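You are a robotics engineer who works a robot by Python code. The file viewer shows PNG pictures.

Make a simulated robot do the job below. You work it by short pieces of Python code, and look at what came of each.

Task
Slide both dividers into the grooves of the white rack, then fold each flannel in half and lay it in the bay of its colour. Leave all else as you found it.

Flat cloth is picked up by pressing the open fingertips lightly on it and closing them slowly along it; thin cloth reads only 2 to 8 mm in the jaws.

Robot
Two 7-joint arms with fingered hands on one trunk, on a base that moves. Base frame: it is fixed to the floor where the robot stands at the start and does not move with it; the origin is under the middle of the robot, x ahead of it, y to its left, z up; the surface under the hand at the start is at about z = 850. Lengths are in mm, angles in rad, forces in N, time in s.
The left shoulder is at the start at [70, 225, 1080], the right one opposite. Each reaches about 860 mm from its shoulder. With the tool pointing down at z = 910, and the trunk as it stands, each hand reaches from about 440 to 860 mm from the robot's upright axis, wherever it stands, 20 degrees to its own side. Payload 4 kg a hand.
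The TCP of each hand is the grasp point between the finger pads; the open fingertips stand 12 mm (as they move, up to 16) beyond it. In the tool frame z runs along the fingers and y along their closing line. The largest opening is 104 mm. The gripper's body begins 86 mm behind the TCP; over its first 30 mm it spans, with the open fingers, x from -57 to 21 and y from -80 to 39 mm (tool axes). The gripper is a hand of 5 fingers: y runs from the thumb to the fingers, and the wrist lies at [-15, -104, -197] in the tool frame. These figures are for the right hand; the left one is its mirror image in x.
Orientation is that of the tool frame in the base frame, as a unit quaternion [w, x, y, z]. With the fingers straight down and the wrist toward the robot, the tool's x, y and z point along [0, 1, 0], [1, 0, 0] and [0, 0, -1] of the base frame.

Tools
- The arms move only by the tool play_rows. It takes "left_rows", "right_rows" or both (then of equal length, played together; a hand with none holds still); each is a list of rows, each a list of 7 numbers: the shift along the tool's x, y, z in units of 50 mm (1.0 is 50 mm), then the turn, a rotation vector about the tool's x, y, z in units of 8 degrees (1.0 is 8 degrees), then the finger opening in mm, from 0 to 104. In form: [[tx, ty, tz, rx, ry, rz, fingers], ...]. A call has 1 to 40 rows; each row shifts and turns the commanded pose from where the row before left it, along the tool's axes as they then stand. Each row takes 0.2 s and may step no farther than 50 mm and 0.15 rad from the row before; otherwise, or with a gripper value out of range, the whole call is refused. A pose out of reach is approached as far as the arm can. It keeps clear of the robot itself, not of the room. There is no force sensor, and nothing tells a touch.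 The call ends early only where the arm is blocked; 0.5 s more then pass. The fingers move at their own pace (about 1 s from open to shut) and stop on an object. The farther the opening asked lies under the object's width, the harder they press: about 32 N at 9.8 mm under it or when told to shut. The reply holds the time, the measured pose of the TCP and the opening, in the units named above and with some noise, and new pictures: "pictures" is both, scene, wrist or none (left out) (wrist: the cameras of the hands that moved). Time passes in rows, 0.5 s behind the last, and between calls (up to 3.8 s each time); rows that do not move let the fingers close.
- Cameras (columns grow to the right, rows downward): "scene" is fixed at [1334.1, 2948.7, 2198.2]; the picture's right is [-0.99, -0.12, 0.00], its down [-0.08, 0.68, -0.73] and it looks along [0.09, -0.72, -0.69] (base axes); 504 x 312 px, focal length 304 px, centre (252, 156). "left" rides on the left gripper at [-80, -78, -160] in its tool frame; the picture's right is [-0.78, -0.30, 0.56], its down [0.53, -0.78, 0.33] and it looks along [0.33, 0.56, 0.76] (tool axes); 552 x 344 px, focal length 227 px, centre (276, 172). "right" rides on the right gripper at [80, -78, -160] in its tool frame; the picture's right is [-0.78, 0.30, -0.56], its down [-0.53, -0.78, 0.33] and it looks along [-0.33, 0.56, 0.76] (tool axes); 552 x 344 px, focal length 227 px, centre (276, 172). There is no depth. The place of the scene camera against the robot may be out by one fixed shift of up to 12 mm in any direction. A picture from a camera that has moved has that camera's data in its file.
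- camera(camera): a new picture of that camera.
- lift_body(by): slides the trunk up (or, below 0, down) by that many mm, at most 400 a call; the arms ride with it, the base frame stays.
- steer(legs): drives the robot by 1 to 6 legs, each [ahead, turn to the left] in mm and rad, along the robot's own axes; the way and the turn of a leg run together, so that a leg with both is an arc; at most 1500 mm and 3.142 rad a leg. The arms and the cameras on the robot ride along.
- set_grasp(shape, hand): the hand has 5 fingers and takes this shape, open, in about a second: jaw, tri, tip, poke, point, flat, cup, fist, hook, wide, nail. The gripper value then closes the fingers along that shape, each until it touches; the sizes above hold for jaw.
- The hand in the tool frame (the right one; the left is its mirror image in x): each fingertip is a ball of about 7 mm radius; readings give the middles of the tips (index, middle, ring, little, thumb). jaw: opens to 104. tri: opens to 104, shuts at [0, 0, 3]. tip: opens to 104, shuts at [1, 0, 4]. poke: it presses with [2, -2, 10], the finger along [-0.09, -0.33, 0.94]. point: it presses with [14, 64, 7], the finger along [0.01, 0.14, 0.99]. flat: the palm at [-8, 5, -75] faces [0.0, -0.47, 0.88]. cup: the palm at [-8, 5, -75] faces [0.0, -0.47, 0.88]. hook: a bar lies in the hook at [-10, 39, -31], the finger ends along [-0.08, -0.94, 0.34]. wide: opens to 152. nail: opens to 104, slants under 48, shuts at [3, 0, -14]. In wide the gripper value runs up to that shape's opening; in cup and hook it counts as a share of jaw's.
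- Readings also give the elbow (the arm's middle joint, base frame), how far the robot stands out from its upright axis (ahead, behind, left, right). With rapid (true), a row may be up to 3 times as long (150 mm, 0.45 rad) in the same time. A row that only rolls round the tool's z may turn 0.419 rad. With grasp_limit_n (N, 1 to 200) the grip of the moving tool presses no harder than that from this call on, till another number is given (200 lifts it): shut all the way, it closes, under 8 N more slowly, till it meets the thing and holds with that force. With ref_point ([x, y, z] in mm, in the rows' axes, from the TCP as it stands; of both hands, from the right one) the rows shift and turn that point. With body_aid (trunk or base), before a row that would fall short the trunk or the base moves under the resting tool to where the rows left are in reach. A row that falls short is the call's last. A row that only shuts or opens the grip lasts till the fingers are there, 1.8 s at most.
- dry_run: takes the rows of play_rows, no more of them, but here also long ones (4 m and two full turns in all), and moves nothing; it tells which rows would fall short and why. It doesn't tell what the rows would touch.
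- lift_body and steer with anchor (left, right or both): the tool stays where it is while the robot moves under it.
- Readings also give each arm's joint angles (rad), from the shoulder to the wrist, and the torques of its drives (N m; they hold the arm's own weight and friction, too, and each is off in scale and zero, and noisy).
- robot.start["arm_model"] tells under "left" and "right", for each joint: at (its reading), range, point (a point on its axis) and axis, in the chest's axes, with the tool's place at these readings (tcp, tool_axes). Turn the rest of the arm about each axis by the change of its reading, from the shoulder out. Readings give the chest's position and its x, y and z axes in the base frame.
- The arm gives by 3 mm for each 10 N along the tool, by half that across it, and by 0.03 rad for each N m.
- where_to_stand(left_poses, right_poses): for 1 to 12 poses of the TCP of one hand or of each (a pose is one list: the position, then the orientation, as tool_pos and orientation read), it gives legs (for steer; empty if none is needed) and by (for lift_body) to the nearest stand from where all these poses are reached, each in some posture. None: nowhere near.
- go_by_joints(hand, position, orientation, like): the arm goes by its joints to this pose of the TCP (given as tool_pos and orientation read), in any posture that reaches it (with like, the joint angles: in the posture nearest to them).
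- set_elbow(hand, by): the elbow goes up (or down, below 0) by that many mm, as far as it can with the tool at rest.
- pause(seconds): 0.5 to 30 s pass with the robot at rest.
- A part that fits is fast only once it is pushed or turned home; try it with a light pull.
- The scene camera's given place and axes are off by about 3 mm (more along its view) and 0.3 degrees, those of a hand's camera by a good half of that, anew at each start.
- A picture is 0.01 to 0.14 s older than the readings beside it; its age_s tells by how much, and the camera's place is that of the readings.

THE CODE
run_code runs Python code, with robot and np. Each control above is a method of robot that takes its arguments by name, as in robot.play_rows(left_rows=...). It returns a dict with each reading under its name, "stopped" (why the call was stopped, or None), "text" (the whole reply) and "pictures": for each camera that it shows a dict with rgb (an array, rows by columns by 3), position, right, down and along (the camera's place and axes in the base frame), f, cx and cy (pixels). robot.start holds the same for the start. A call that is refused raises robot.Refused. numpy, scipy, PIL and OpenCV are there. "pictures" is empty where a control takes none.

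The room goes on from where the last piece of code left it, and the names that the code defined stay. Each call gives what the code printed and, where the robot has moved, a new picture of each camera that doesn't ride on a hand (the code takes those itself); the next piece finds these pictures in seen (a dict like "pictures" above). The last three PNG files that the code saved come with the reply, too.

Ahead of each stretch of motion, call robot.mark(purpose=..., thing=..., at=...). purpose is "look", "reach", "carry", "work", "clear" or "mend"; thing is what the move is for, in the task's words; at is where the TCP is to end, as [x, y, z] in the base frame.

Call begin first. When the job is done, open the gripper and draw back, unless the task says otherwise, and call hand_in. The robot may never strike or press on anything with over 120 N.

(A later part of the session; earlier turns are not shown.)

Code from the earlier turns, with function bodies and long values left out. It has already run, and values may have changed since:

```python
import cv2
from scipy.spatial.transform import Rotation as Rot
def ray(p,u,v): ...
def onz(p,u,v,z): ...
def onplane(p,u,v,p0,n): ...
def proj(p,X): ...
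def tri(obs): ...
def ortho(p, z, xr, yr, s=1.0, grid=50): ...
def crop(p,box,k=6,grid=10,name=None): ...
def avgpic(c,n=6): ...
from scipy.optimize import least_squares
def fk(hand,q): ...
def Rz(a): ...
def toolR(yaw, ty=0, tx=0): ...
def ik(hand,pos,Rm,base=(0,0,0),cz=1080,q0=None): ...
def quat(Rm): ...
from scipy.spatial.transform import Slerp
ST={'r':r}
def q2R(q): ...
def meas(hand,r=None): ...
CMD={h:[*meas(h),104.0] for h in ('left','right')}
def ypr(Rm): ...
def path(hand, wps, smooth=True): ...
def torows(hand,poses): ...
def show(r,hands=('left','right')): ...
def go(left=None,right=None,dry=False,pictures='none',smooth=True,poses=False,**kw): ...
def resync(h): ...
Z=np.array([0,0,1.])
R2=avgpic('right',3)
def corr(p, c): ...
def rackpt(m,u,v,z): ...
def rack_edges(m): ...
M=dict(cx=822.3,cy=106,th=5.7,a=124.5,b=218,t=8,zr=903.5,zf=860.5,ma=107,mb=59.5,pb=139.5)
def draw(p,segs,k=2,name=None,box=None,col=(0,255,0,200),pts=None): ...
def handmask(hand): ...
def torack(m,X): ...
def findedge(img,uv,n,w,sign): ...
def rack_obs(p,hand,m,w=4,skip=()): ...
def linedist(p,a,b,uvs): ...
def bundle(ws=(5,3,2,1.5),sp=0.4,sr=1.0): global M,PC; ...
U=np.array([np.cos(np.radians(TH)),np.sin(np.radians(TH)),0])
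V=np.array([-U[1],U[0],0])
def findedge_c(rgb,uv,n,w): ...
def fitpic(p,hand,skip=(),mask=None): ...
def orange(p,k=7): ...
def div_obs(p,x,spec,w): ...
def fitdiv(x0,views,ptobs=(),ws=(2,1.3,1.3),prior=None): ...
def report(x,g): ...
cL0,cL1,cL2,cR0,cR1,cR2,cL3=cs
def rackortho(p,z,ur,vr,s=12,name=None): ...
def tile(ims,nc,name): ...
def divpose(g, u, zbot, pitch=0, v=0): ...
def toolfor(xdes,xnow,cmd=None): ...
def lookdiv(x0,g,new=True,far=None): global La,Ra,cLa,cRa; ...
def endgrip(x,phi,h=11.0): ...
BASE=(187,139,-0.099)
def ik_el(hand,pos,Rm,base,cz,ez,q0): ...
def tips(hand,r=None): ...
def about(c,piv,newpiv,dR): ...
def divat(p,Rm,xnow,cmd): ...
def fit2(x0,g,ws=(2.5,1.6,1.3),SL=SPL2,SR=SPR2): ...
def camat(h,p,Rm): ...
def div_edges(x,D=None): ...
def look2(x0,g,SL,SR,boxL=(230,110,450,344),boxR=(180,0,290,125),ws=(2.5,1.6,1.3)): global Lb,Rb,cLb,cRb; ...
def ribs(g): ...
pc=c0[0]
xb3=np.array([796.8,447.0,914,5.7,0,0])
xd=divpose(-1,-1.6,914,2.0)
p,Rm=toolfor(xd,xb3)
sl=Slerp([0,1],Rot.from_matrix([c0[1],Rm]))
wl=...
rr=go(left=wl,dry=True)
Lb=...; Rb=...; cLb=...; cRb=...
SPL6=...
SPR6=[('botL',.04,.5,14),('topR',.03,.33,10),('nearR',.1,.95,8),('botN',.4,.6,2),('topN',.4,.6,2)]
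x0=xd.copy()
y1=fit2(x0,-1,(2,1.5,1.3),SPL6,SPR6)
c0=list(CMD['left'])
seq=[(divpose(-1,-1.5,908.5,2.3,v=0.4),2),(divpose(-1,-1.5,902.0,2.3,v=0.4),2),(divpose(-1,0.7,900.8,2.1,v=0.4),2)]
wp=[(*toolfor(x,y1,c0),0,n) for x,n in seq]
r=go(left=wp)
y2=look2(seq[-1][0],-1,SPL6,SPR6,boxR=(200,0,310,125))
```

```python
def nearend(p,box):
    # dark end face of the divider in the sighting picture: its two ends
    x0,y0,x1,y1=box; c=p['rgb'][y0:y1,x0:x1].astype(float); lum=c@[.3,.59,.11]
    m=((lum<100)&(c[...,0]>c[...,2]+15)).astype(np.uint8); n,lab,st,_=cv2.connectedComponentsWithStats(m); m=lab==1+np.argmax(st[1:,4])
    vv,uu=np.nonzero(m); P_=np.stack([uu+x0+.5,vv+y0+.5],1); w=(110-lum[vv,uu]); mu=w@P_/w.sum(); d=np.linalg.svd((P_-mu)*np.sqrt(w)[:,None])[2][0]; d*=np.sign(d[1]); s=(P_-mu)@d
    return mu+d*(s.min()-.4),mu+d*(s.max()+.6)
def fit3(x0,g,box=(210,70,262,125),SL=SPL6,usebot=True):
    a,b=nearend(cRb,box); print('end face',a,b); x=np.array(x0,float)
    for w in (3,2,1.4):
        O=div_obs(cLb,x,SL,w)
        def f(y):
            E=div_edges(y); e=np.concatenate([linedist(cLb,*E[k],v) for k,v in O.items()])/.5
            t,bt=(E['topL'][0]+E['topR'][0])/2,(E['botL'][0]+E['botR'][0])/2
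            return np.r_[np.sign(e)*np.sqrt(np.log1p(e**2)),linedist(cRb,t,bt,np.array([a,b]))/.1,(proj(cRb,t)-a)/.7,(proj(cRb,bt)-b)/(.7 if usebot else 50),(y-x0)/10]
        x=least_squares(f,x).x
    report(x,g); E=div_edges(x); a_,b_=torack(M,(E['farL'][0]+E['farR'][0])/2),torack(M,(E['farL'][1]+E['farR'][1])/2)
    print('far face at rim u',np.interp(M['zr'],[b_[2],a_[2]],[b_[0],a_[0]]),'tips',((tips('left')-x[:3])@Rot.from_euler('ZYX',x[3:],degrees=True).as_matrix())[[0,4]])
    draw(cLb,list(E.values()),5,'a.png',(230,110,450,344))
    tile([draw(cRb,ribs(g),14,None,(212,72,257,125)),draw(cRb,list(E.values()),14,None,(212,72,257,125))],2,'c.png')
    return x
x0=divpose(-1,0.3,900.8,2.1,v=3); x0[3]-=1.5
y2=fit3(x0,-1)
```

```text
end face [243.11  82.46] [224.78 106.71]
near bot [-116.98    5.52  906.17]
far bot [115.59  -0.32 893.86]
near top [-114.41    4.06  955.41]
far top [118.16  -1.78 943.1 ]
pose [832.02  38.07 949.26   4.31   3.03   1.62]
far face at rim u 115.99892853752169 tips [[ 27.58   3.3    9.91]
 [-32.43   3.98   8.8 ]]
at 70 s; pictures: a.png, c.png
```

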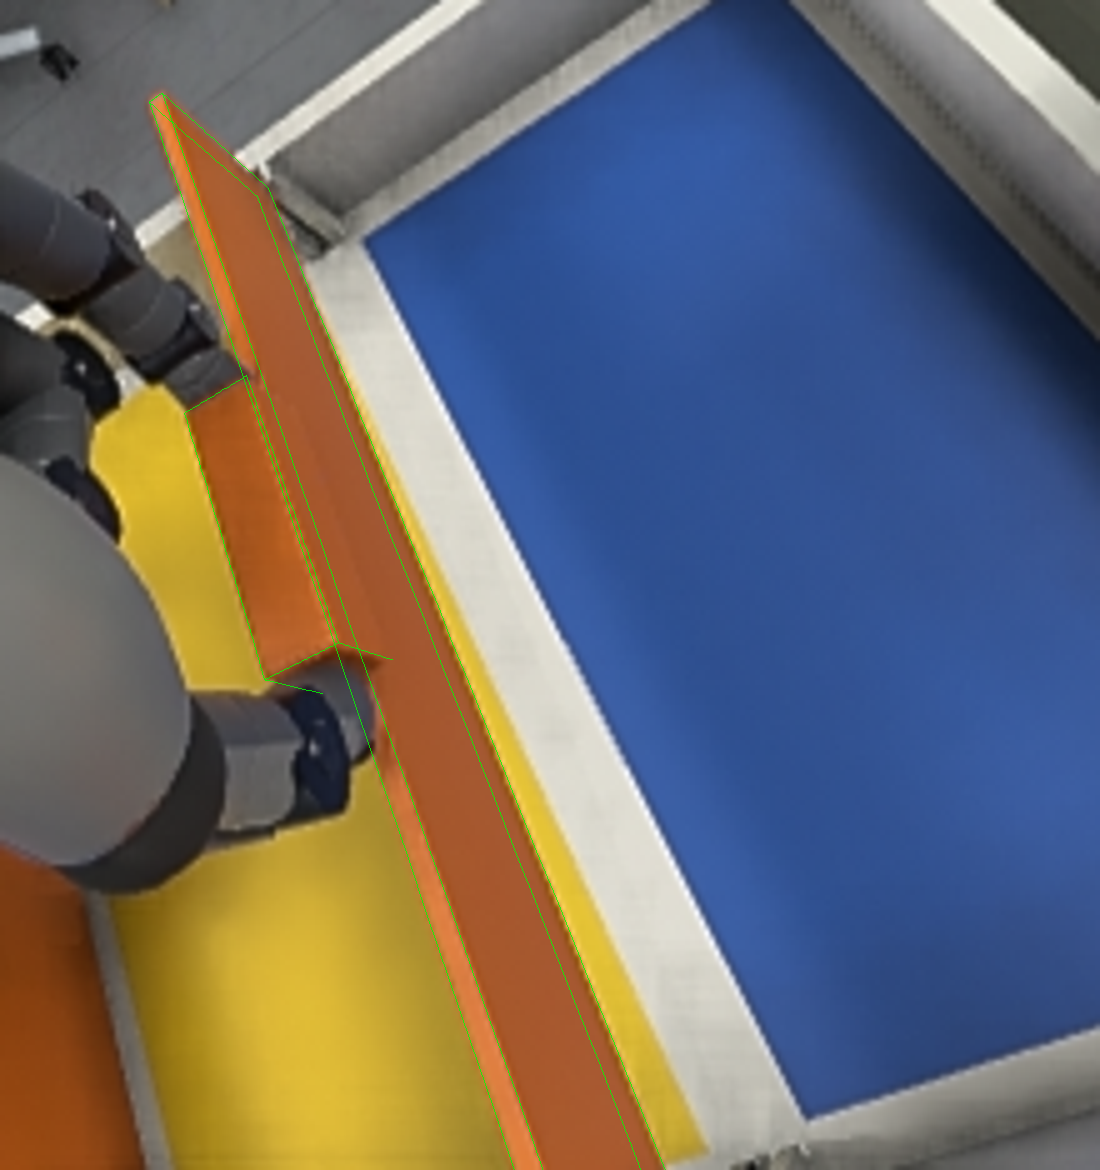

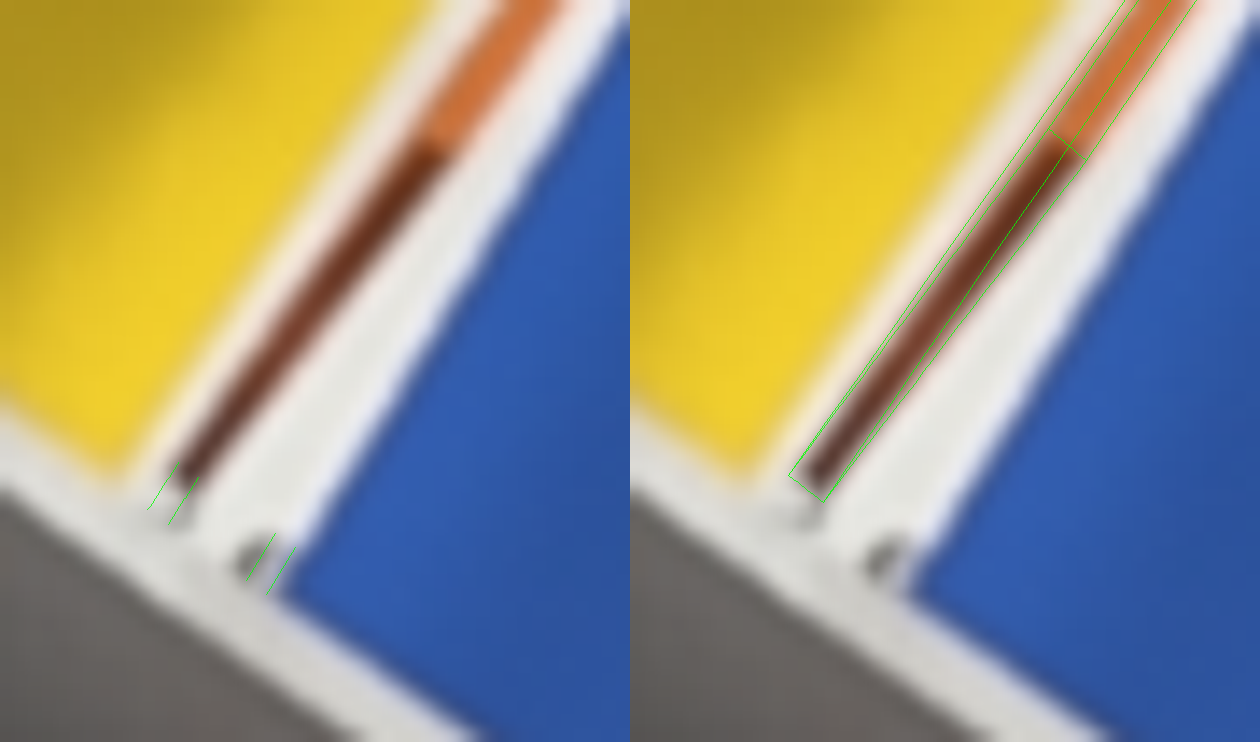

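```python
xd=divpose(-1,0.0,899.8,2.4,v=0.6); xd[3]-=0.3; xd[5]=0.8
p,Rm=toolfor(xd,y2); print(p-CMD['left'][0],ypr(Rm))
r=go(left=[(p,Rm,0,2)])
def look3(x0,g,**kw):
    global Lb,Rb,cLb,cRb
    Lb=avgpic('left',4);Rb=avgpic('right',4)
    cLb=fitpic(Lb,'left',mask=orange(Lb));cRb=fitpic(Rb,'right',mask=orange(Rb))
    return fit3(x0,g,**kw)
y3=look3(xd,-1)
```

```text
[ 0.05 -0.3  -0.17] [ 6.44 -1.43  1.1 ]
t 70.3 stopped None
left [832.3  39.6 963.8] [ 6.75 -1.3   1.3 ] grip 44.5 err [-1.39  0.77  0.56] q [1.464, 0.093, -1.531, 1.222, 0.852, -1.414, 1.405] tq [18.42, -0.96, 7.2, 0.6, -0.81, 0.04, -0.02] elbow [606.1, 333.2, 1167.9]
left pic corr [ 0.98 -0.44 -0.1   1.32  0.66  1.73] n 112 med 0.15924964277981246
right pic corr [ 0.21  0.53 -0.12 -0.67  0.72  0.45] n 132 med 0.07724870435908038
end face [247.28  86.56] [230.97 109.86]
near bot [-115.43   -3.13  905.08]
far bot [117.31   1.09 895.73]
near top [-113.47   -2.15  954.36]
far top [119.27   2.07 945.02]
pose [833.15  36.99 949.69   6.79   2.3   -1.1 ]
far face at rim u 117.54682840771555 tips [[ 27.75   2.16  11.33]
 [-32.25   1.96  10.58]]
at 70 s; pictures: scene, a.png, c.png
```

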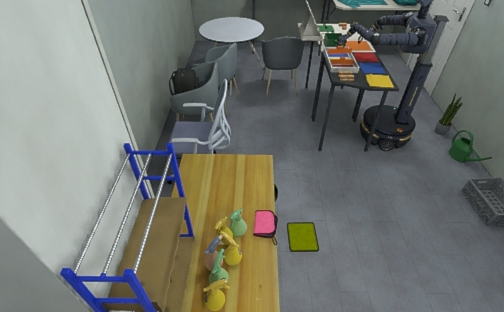

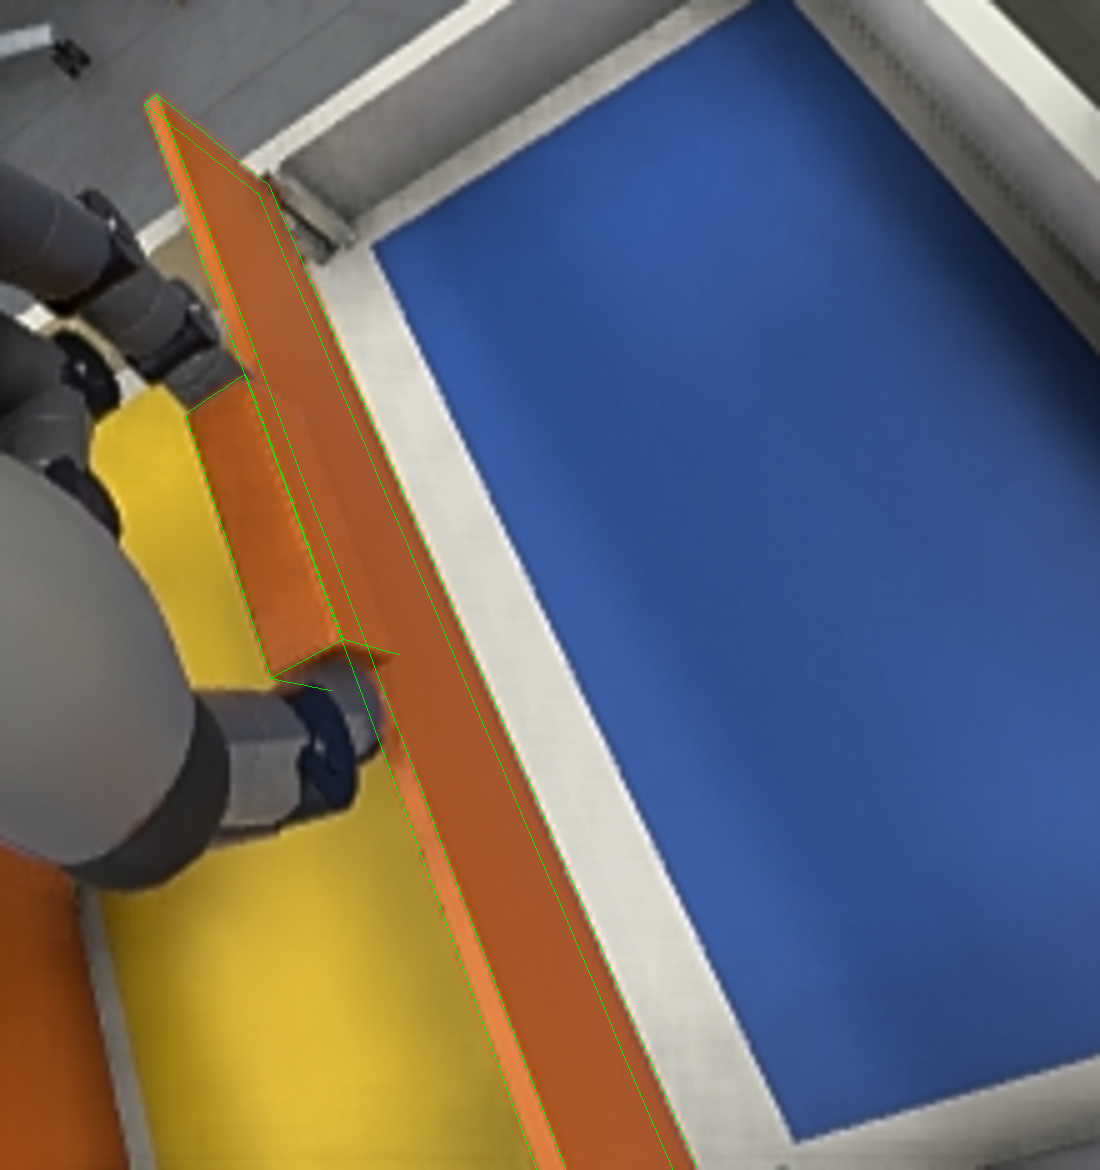

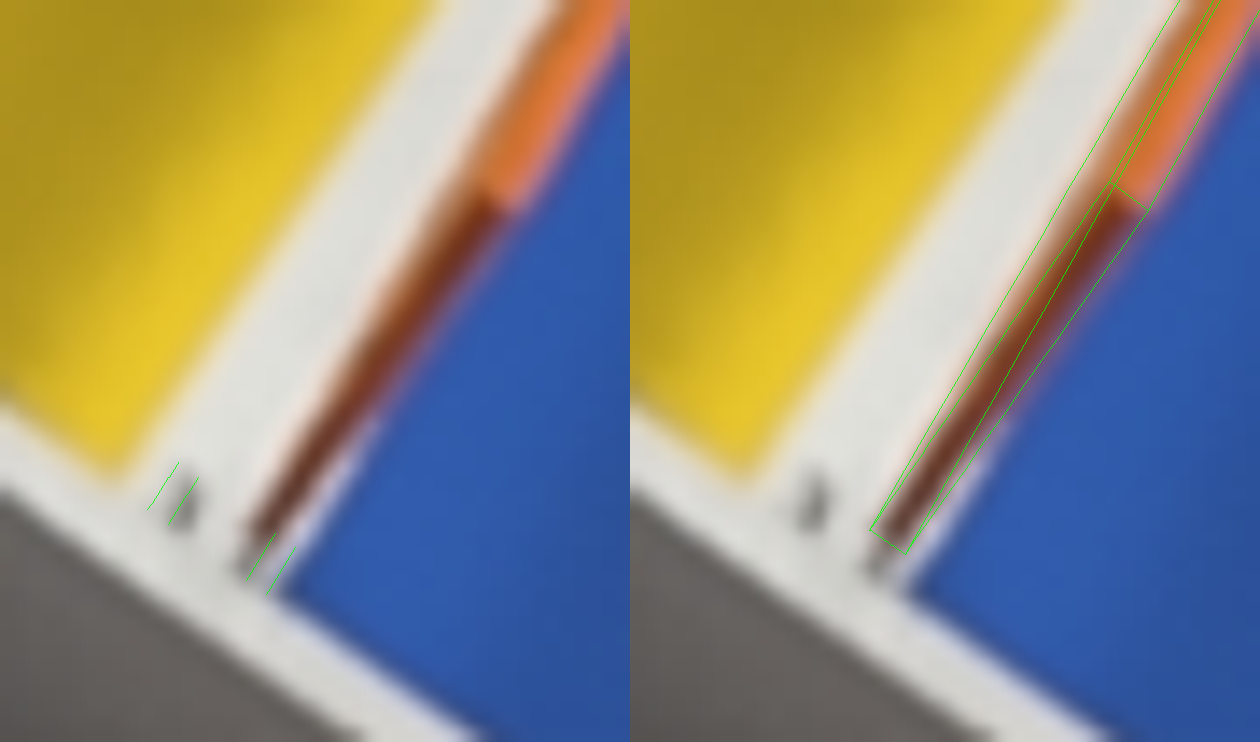

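```python
xd=divpose(-1,0.9,899.2,1.7,v=-0.2); xd[3]+=0.4; xd[5]=-0.6
p,Rm=toolfor(xd,y3); print(p-CMD['left'][0],ypr(Rm))
r=go(left=[(p,Rm,0,2)])
xd[3]-=0.3
y4=look3(xd,-1)
```

```text
[-0.62 -0.35 -1.16] [ 5.77 -0.93  0.5 ]
t 71.1 stopped None
left [831.8  39.3 962.4] [ 5.68 -0.96  0.21] grip 44.5 err [-1.27  0.82  0.32] q [1.464, 0.096, -1.539, 1.239, 0.836, -1.41, 1.405] tq [18.42, -0.11, 6.83, 1.0, -1.01, 0.03, -0.01] elbow [609.7, 336.7, 1167.3]
left pic corr [ 1.22 -1.12 -0.04  0.28  0.46  0.31] n 113 med 0.16834255919629992
right pic corr [ 0.21  0.5  -0.03 -0.61  0.75  0.51] n 132 med 0.08018152672115875
end face [244.48  87.  ] [228.28 110.39]
near bot [-115.06   -0.98  901.16]
far bot [117.84   0.17 895.48]
near top [-113.86   -0.33  950.47]
far top [119.04   0.82 944.79]
pose [832.82  37.26 947.63   6.04   1.4   -0.75]
far face at rim u 117.99162214892813 tips [[ 27.7    1.55  12.07]
 [-32.29   1.64  11.14]]
at 71 s; pictures: scene, a.png, c.png
```

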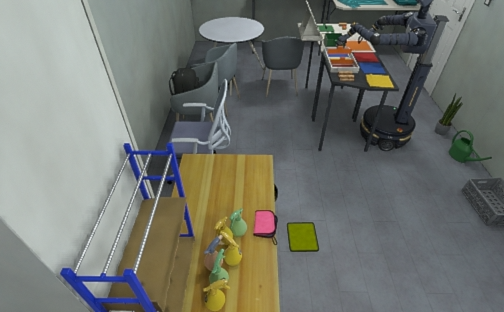

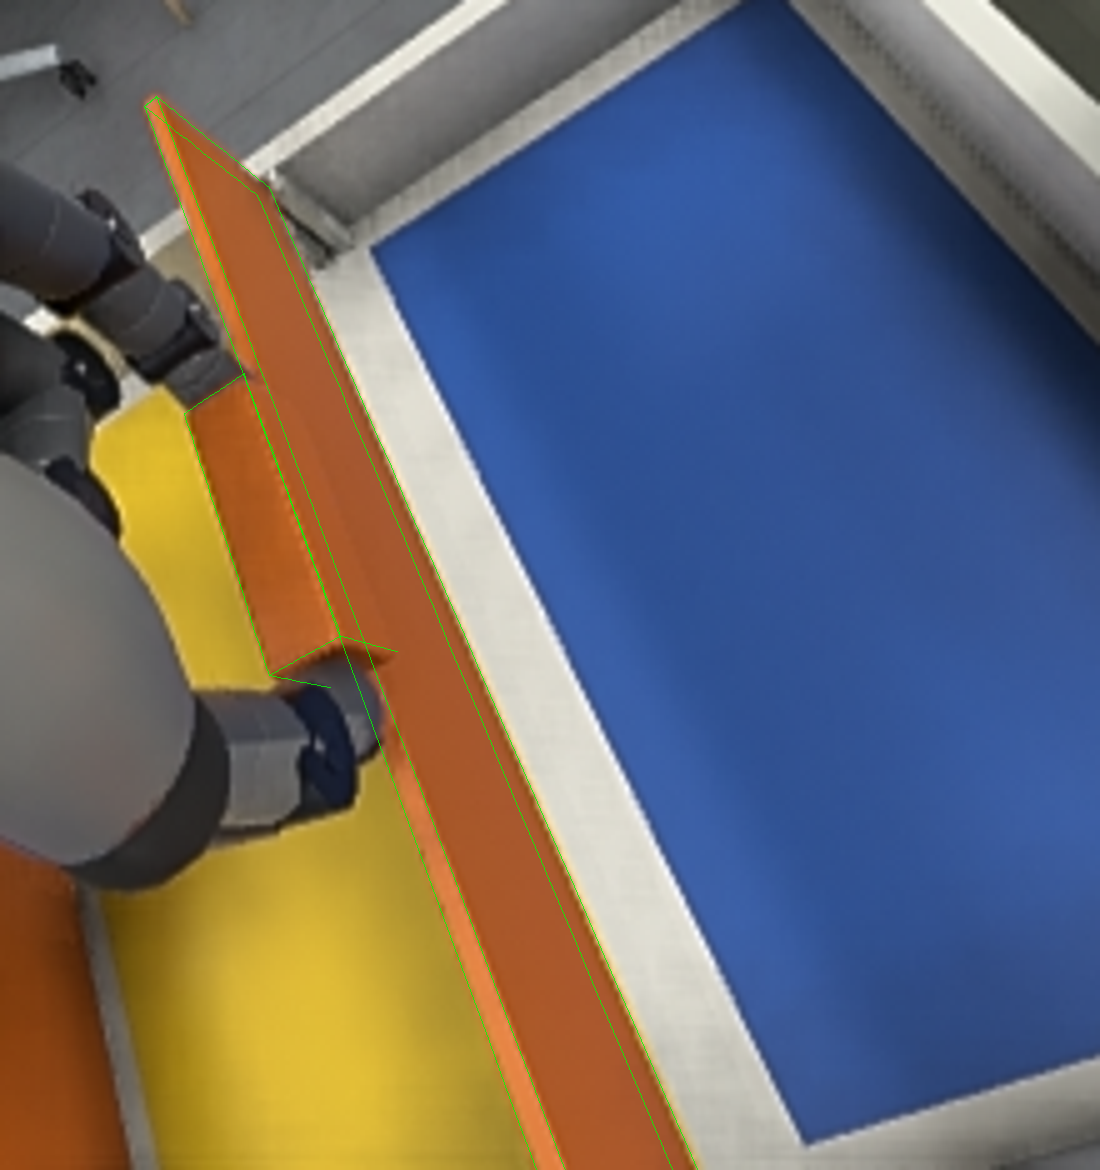

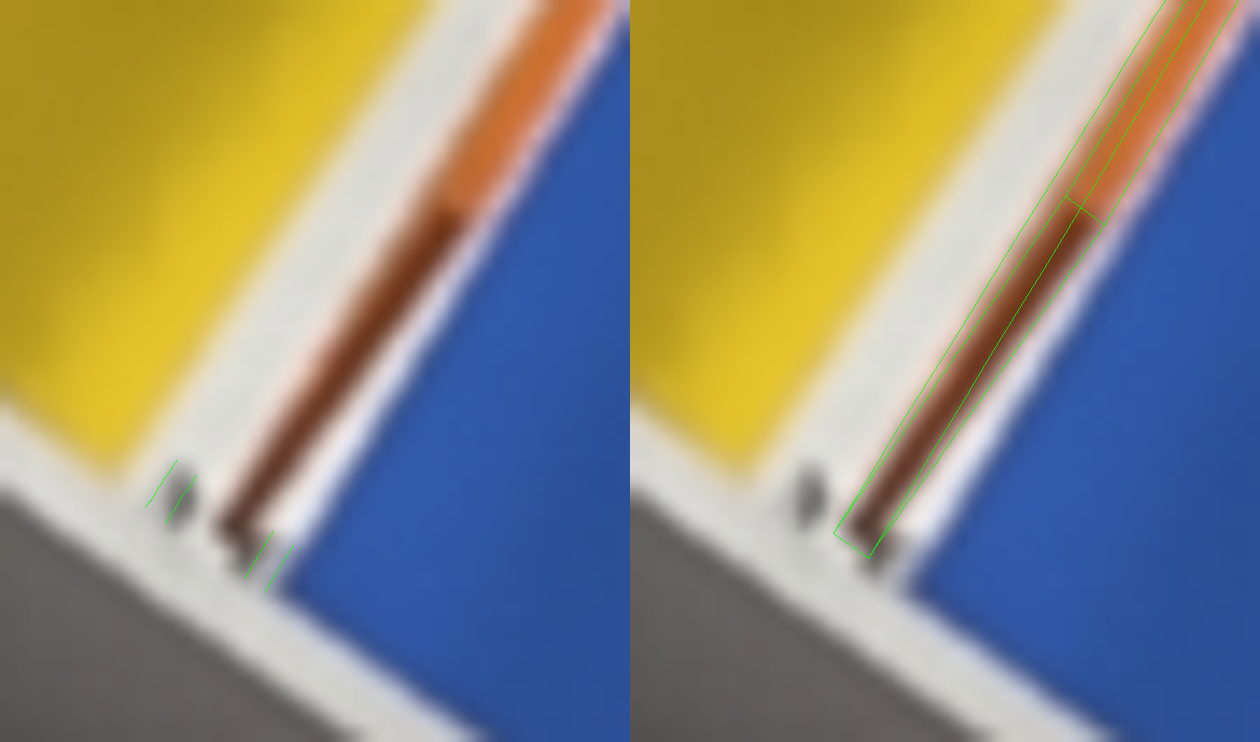

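```python
c0=list(CMD['left'])
seq=[(divpose(-1,1.3,895.5,0.5,v=-0.3),2),(divpose(-1,0.9,888,0.1,v=-0.3),2)]
for x,n in seq: x[3]=6.0; x[5]=-0.5
wp=[(*toolfor(x,y4,c0),0,n) for x,n in seq]
r=go(left=wp); print(r['left_fingertips'])
SPL7=[('botR',.25,.85,20),('topL',.2,.36,6),('topL',.85,.97,5),('topR',.2,.36,6),('farR',.05,.4,5),('tabL',.1,.9,6),('topF',.4,.6,1),('tabF',.2,.8,3)]
y5=look3(seq[-1][0],-1,SL=SPL7,usebot=False)
```

```text
t 72.5 stopped None
left [831.1  39.1 951.5] [ 5.67 -0.78 -1.02] grip 44.8 err [-0.11  1.42 -0.29] q [1.464, 0.094, -1.578, 1.248, 0.819, -1.389, 1.44] tq [18.01, -0.58, 7.09, 0.76, -1.11, 0.15, -0.04] elbow [606.4, 336.1, 1163.3]
[[0.4, 28.2, 4.2], [8.8, -2.7, -58.6], [25.0, -5.1, -64.8], [36.8, -6.2, -69.8], [-0.2, -32.4, 3.6]]
left pic corr [ 0.63 -0.77 -0.49  0.11  0.06  0.62] n 107 med 0.16370452698319582
right pic corr [ 0.22  0.47 -0.09 -0.43  0.75  0.52] n 134 med 0.07829148955942777
end face [238.61  94.09] [226.52 110.52]
near bot [-114.62    0.71  886.36]
far bot [118.33  -0.17 888.84]
near top [-115.15    0.52  935.69]
far top [117.81  -0.35 938.17]
pose [831.58  36.97 936.93   5.54  -0.61   0.22]
far face at rim u 118.19382614442237 tips [[ 28.11   2.63  10.56]
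 [-32.49   1.88  10.74]]
at 72 s; pictures: scene, a.png, c.png
```

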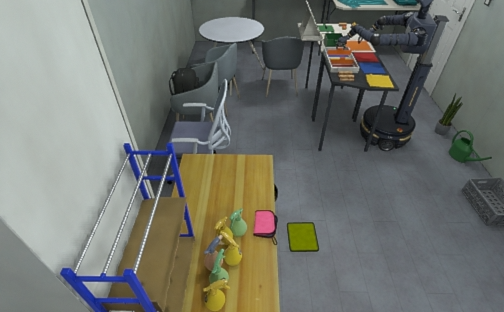

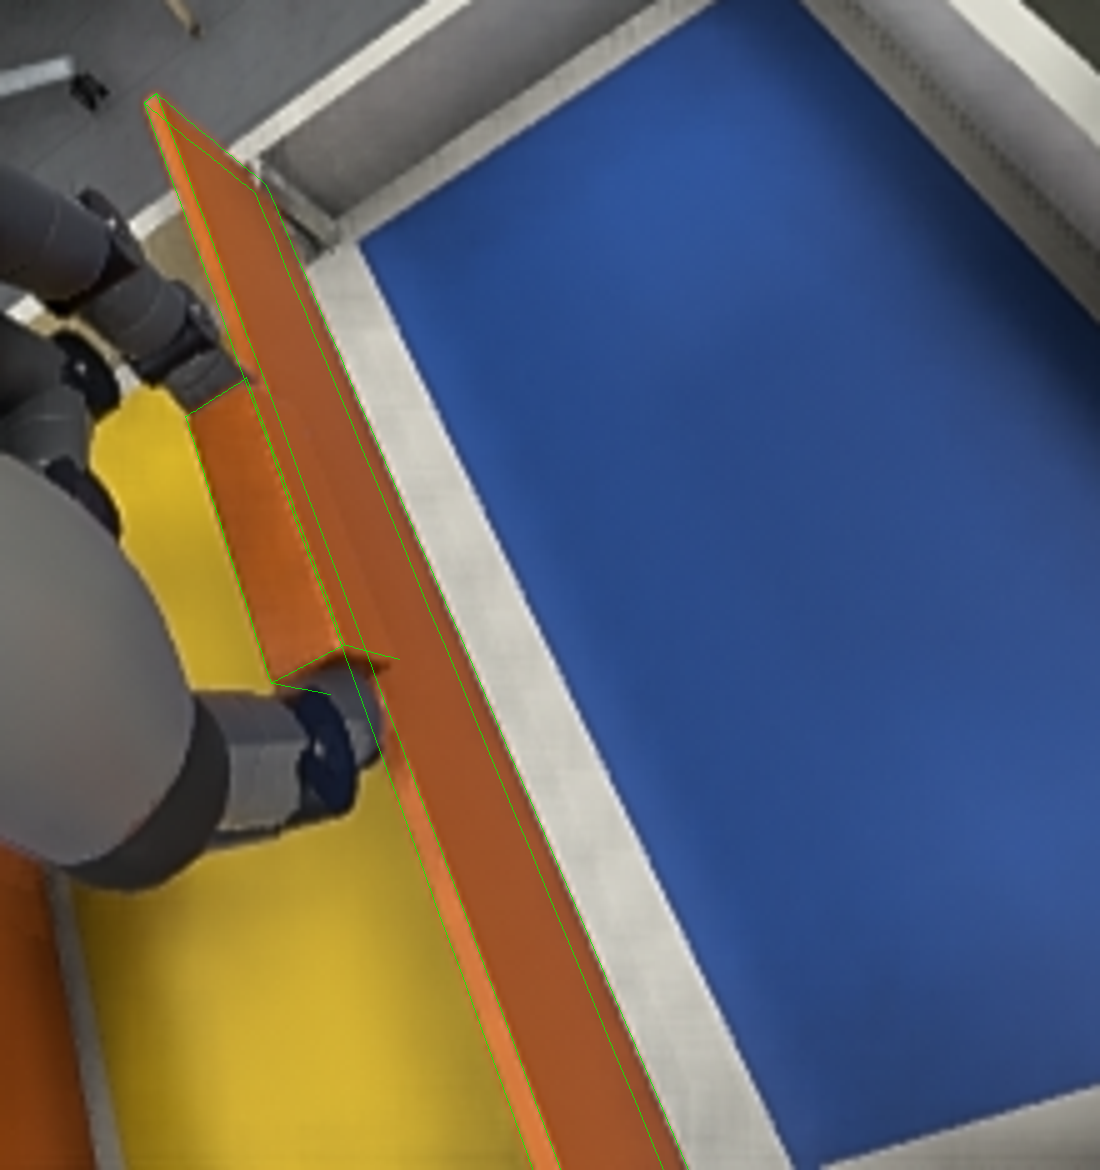

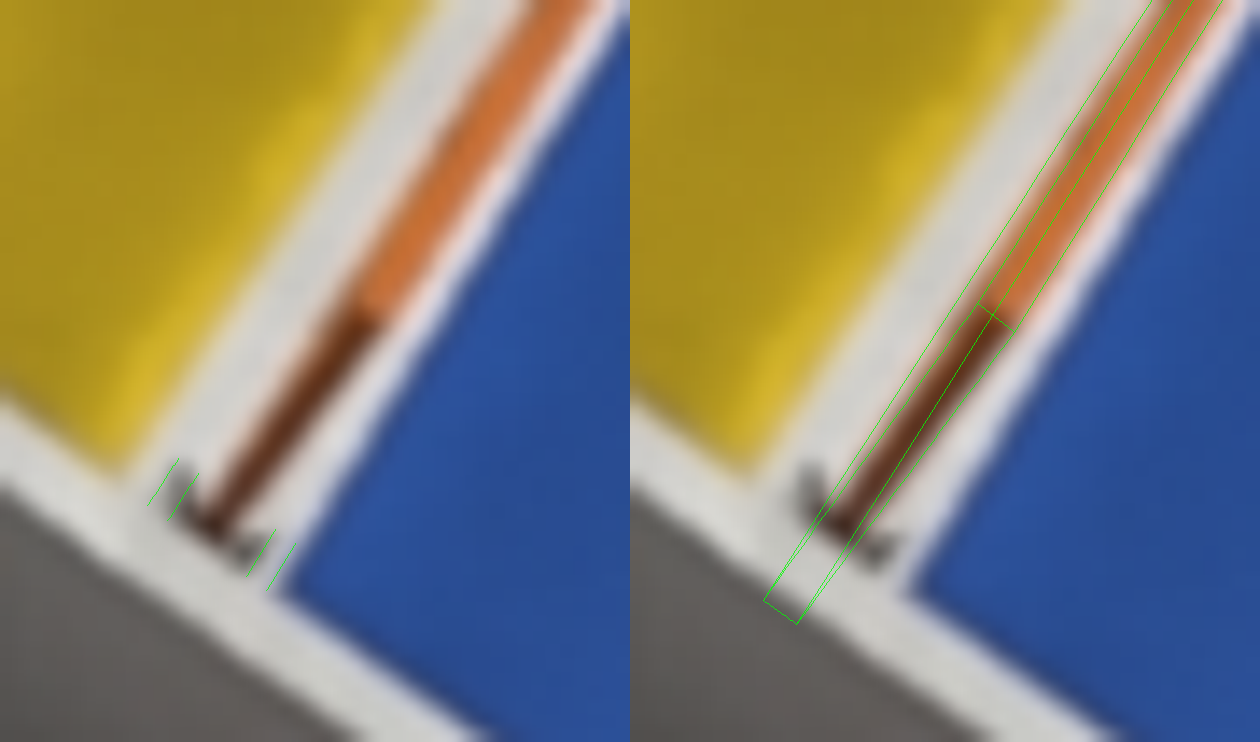

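```python
c0=list(CMD['left']); pc=c0[0]
Rl=Rot.from_rotvec(V*np.radians(0.4)).as_matrix()@c0[1]
robot.mark(purpose='work',thing='second divider',at=list(pc-Z*31))
r=go(left=[(pc-Z*22-U*0.4-V*.4,Rl,0,5),(pc-Z*28-U*0.4-V*.4,None,0,2),(pc-Z*31-U*0.4-V*.4,None,0,2)]); print(r['left_fingertips'])
Lb=avgpic('left',4);Rb=avgpic('right',4)
cLb=fitpic(Lb,'left',mask=orange(Lb));cRb=fitpic(Rb,'right',mask=orange(Rb))
E=list(div_edges(divpose(-1,0.5,859.5)).values())
draw(cLb,E,5,'a.png',(230,110,450,344));draw(cRb,E,9,'b.png',(200,15,310,140))
```

```text
t 74.5 stopped None
left [830.4  37.  922.8] [ 5.83 -0.92 -0.52] grip 44.8 err [-0.45 -0.24  2.01] q [1.415, 0.084, -1.593, 1.222, 0.787, -1.354, 1.454] tq [17.12, -1.44, 6.4, 0.67, -0.6, 0.19, -0.11] elbow [605.6, 328.8, 1148.2]
[[0.4, 29.1, 4.0], [8.8, -2.7, -58.6], [25.0, -5.1, -64.8], [36.8, -6.2, -69.8], [0.2, -30.5, 2.3]]
left pic corr [ 0.19 -0.91  0.04  1.6  -0.58  0.12] n 102 med 0.21493544270320086
right pic corr [ 0.14  0.53 -0.   -0.5   0.7   0.56] n 129 med 0.07511780057291872
at 74 s; pictures: scene, a.png, b.png
```

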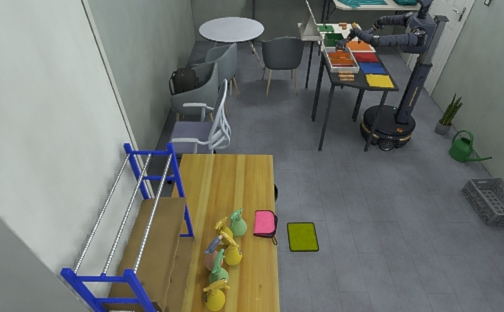

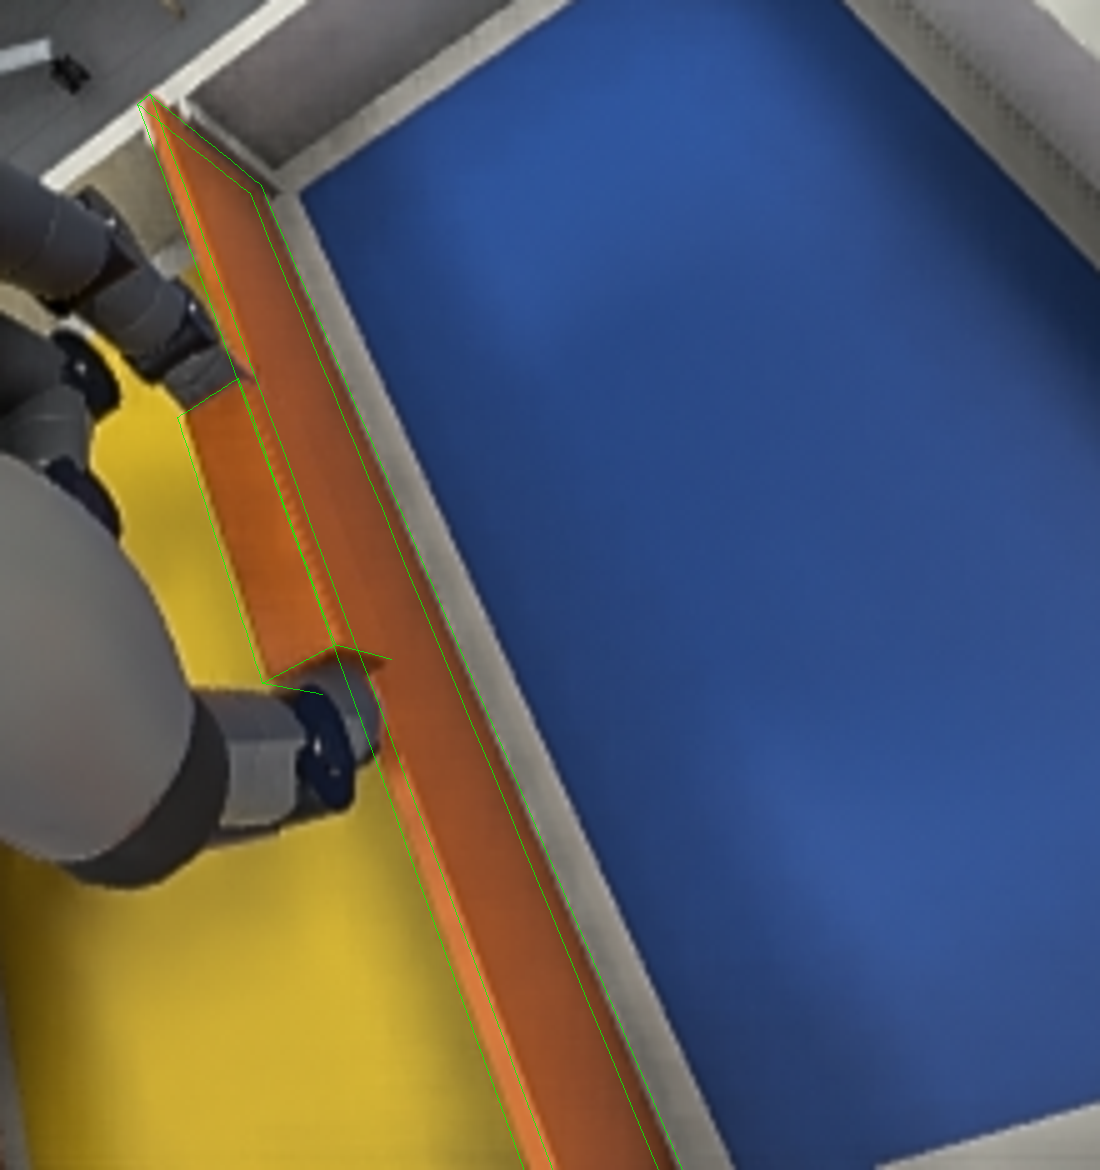

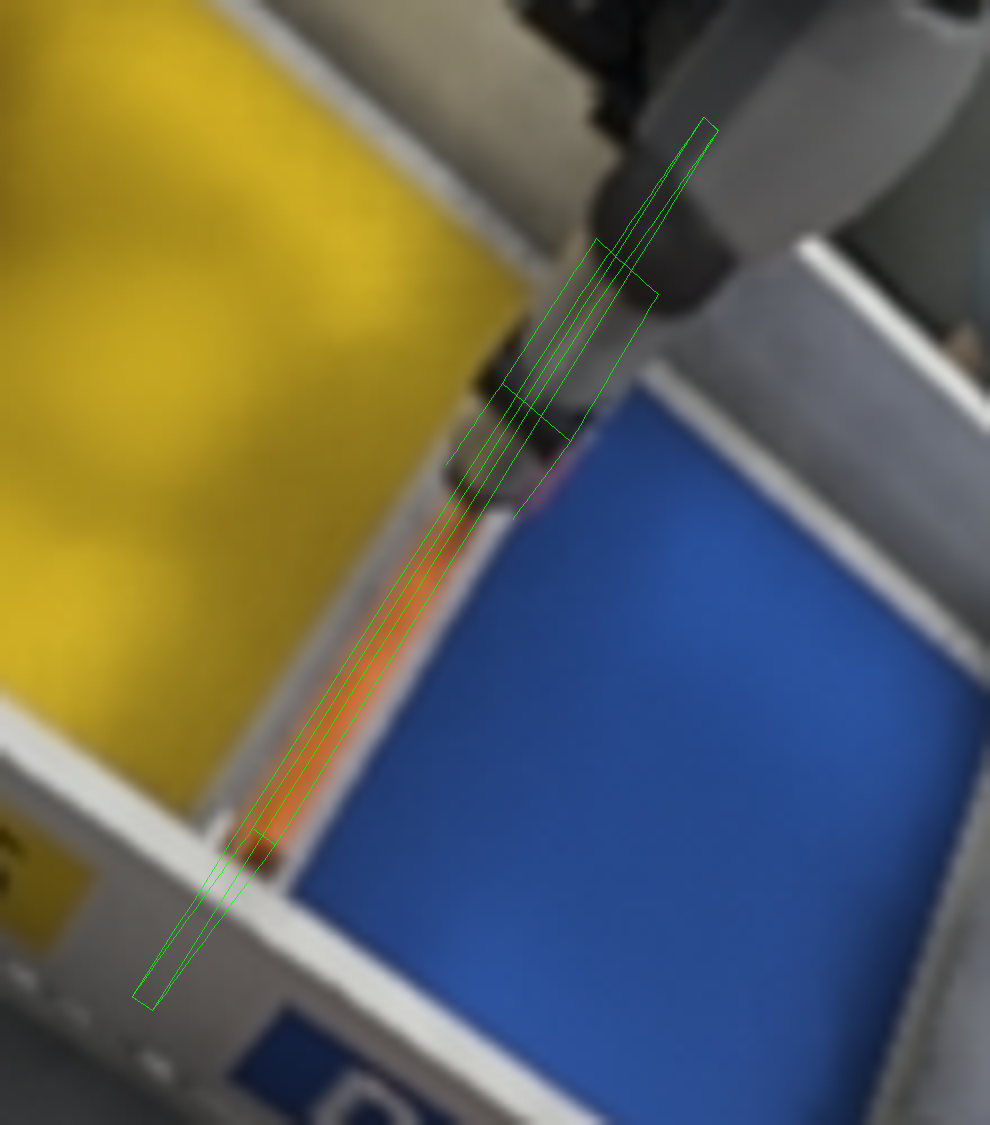

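```python
def cmask(p,col):
    hsv=cv2.cvtColor(p['rgb'],cv2.COLOR_RGB2HSV).astype(int); h,s,v=hsv[...,0],hsv[...,1],hsv[...,2]
    return {'red':((h<6)|(h>170))&(s>110)&(v>50),'blue':(h>100)&(h<120)&(s>95)&(v>50),'yellow':(h>19)&(h<32)&(s>110)&(v>70)}[col]
print('blue far right',tri([(cL0,452.3,73.7),(cR0,68.8,124.5),(cR2,205.5,84.5),(cL2,367,36)]))
print('red far left',tri([(cL0,474,56.8),(cR0,103,139.8),(cR2,209.8,102.5)]))
print('blue far left',tri([(cL0,350,150),(cL1,501.3,230.5),(cL2,464,120)]))
print('yellow far right',tri([(cL0,338.7,164),(cL1,485.5,252.5),(cL2,501.5,136)]))
ortho(cL0,856,(360,720),(60,600),2.2,grid=20).save('a.png')
ortho(cR2,856,(400,760),(-200,340),2.2,grid=20).save('b.png')
crop(R2,(20,60,240,260),5,grid=10,name='c.png')
```

```text
blue far right (array([642.7 , 123.92, 856.32]), [array([-0.4,  0.9]), array([-0.5,  0.3]), array([0.3, 0.2]), array([-0.7, -0.5])])
red far left (array([647.01,  87.89, 858.18]), [array([-0.2,  0. ]), array([ 0.5, -0. ]), array([-0.3, -0.2])])
blue far left (array([624.7 , 319.91, 857.74]), [array([-0.3,  0.5]), array([ 0.5, -0.8]), array([0.1, 0. ])])
yellow far right (array([612.13, 350.55, 858.03]), [array([-0.4,  0.5]), array([ 0.3, -0.3]), array([-0.8, -0.3])])
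at 74 s; pictures: a.png, b.png, c.png
```

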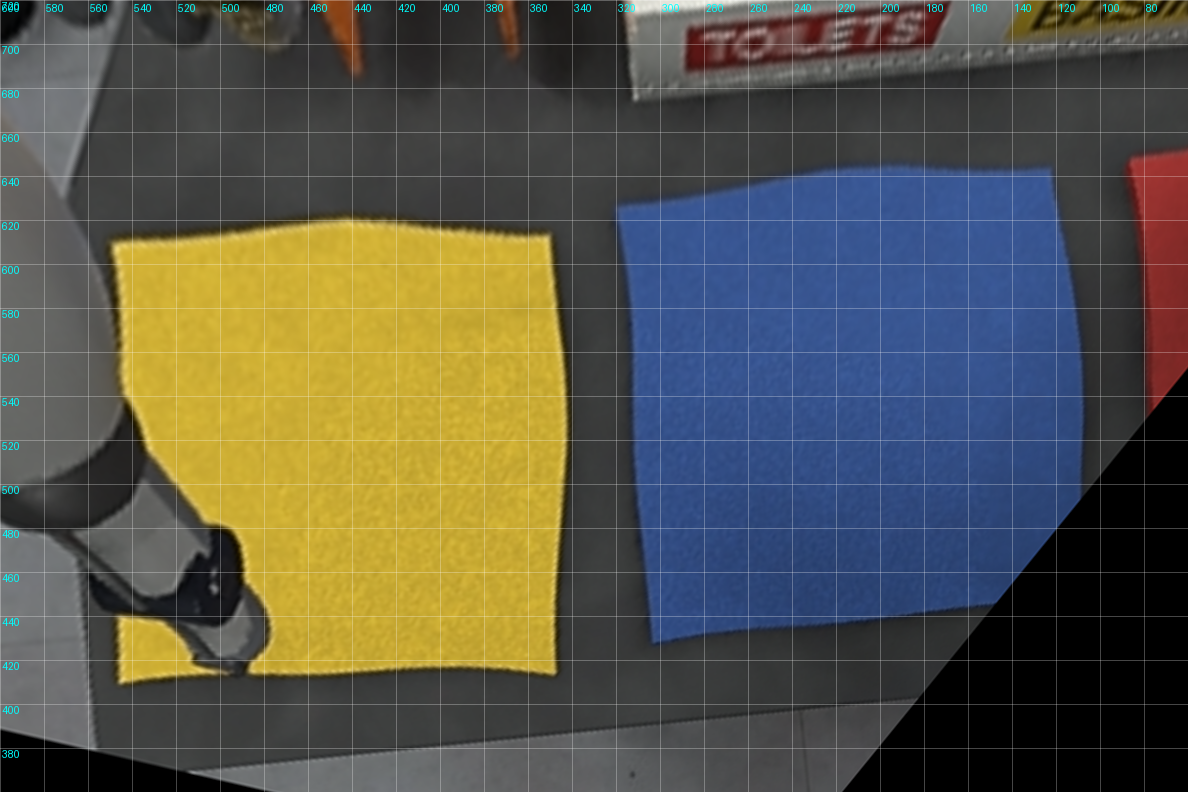

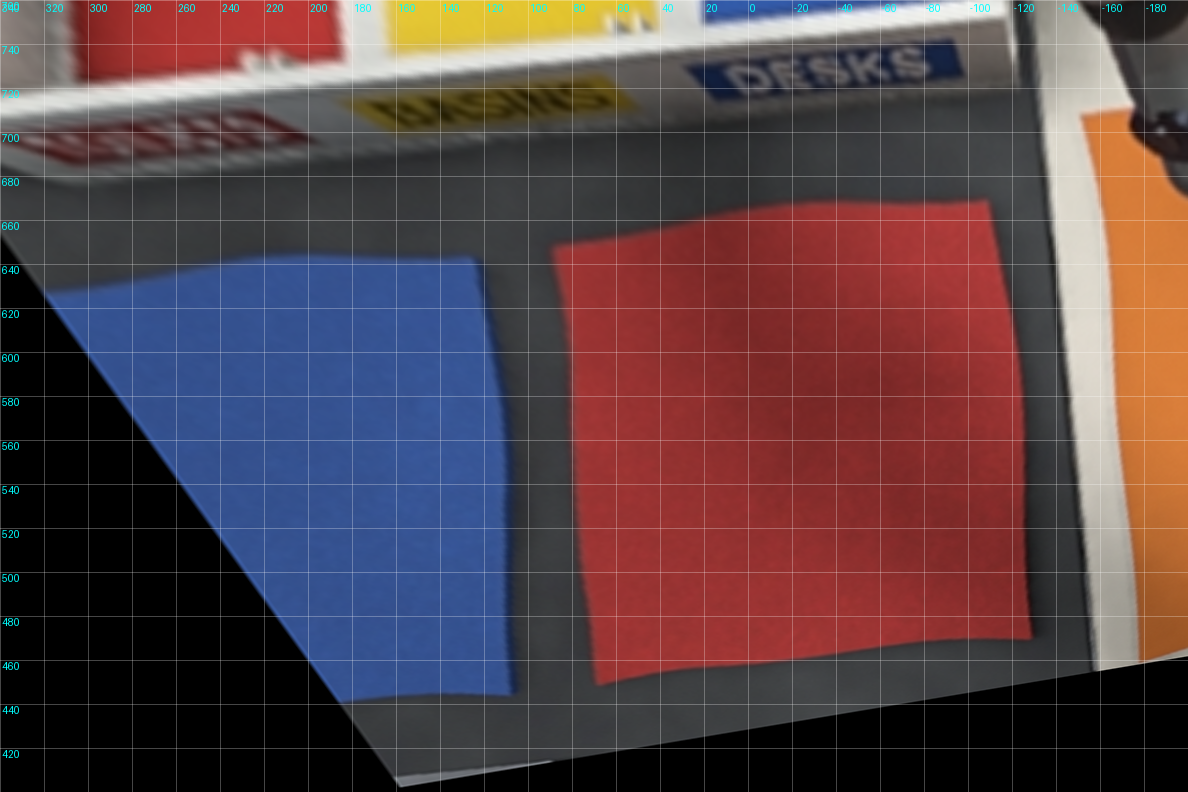

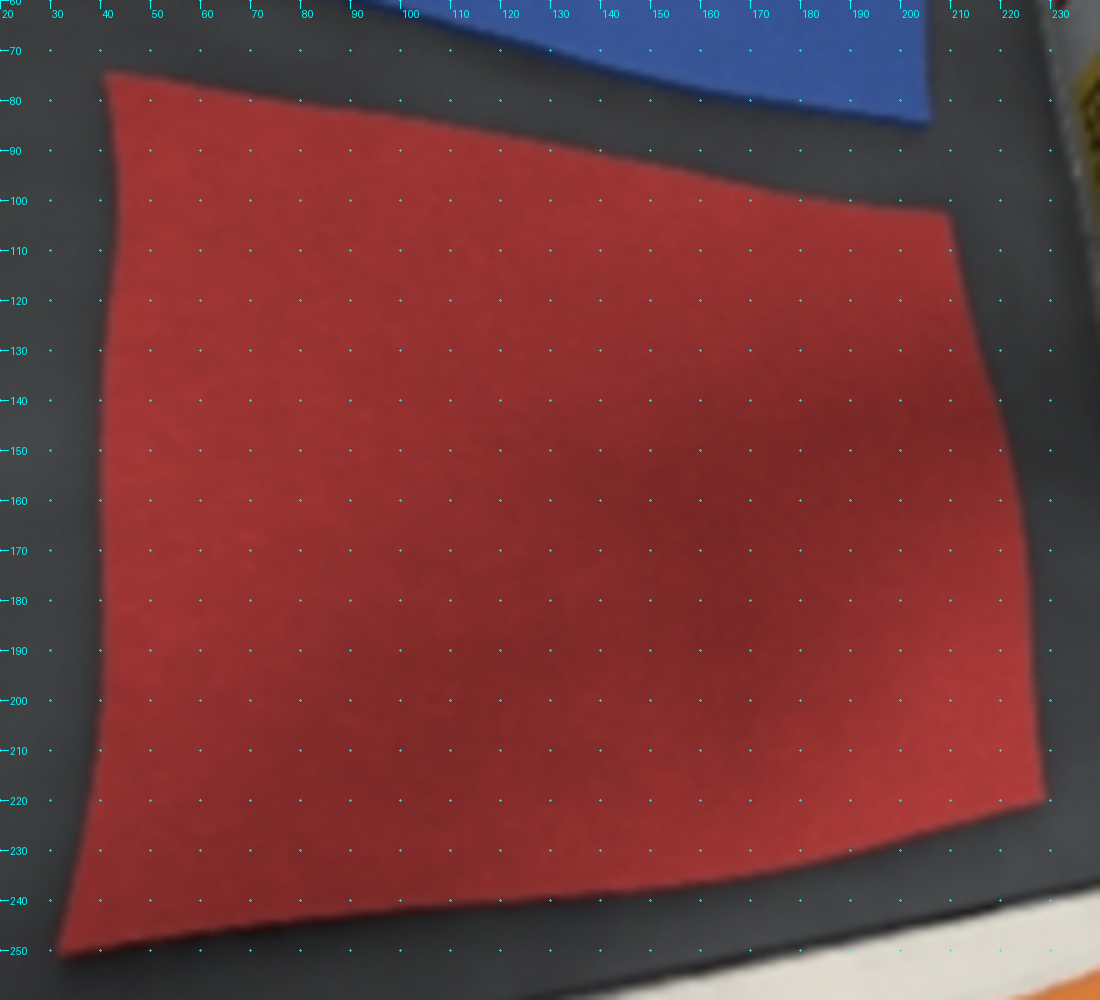

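```python
FL={'yellow':np.array([(610,549),(612,350.5),(414,348),(410,546)],float),'blue':np.array([(625,320),(643,124),(445,107),(429,304)],float),'red':np.array([(647,88),(668,-109),(470,-129),(449,69)],float)}
def frame(c):
    q=FL[c]; u=(q[0]+q[1]-q[2]-q[3]); u/=np.linalg.norm(u); return np.r_[q.mean(0),0],np.r_[u,0],np.array([-u[1],u[0],0]),np.degrees(np.arctan2(u[1],u[0]))
cr,ur,vr,hr=frame('red'); print(cr,ur,vr,hr)
edge=np.array([548,80.0,0])
# right hand: fingers outside the left edge, thumb on the cloth
RP=toolR(hr+90,0,2.5); print(RP.T)
ql=np.array(ST['r']['left_joint angles']);qr=np.array(ST['r']['right_joint angles'])
for nm,p,Rm in [('pinch',edge-vr*15+Z*864,RP),('end',edge-vr*170+Z*875,toolR(hr+90,0,-25)),('pick',edge-vr*150+Z*864,toolR(hr+90)),('bay',rackpt(M,0,141,875),toolR(96))]:
    print(nm,Rm[:,2],*ik_el('right',p,Rm,BASE,1200,1090,qr))
pc=CMD['left'][0]
wl=[(pc+Z*40,None,68,2),(pc+Z*70-U*60+V*50,toolR(-15),68,4),((545,250,975),toolR(-85),50,9)]
wr=[(None,None,None,5),(edge-vr*15+Z*905-ur*3,RP,30,12)]
rr=go(left=wl,right=wr,dry=True)
```

```text
[558.5  -20.25   0.  ] [1.  0.1 0. ] [-0.1  1.   0. ] 5.624628041445911
[[-1.   -0.1   0.  ]
 [-0.1   0.99 -0.04]
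 [ 0.   -0.04 -1.  ]]
pinch [ 0.   -0.04 -1.  ] [ 1.14  0.71 -1.51  2.04  1.47 -0.98 -0.54] 2.82620405593904e-13 [ 452.97 -313.96 1090.  ] [ 573.76  -28.73 1065.58]
end [-0.04  0.42 -0.91] [ 0.77  1.11 -1.14  1.73  2.33 -1.11 -1.61] 3.030125662818091e-13 [ 324.32 -390.31 1090.  ] [ 596.98 -264.86 1009.6 ]
pick [ 0.  0. -1.] [ 0.9   1.03 -1.2   1.97  1.73 -1.12 -1.02] 2.5310668378256967e-13 [ 357.43 -378.22 1090.  ] [ 587.83 -171.74 1061.21]
bay [ 0.  0. -1.] [ 1.34 -0.4  -1.44  0.14  1.97 -1.18 -1.41] 11.486067616906084 [ 536.     25.96 1134.33] [ 818.62  139.78 1073.4 ]
every row is in reach
left fingertips at the last pose, as now bent (base frame): [[546.0, 220.0, 970.0], [552.0, 253.0, 1033.0], [568.0, 257.0, 1039.0], [580.0, 259.0, 1044.0], [541.0, 280.0, 971.0]]
right fingertips at the last pose, as now bent (base frame): [[536.0, 123.0, 902.0], [553.0, 125.0, 901.0], [570.0, 127.0, 905.0], [585.0, 127.0, 924.0], [553.0, 7.0, 908.0]]
at 74 s; pictures: scene
```

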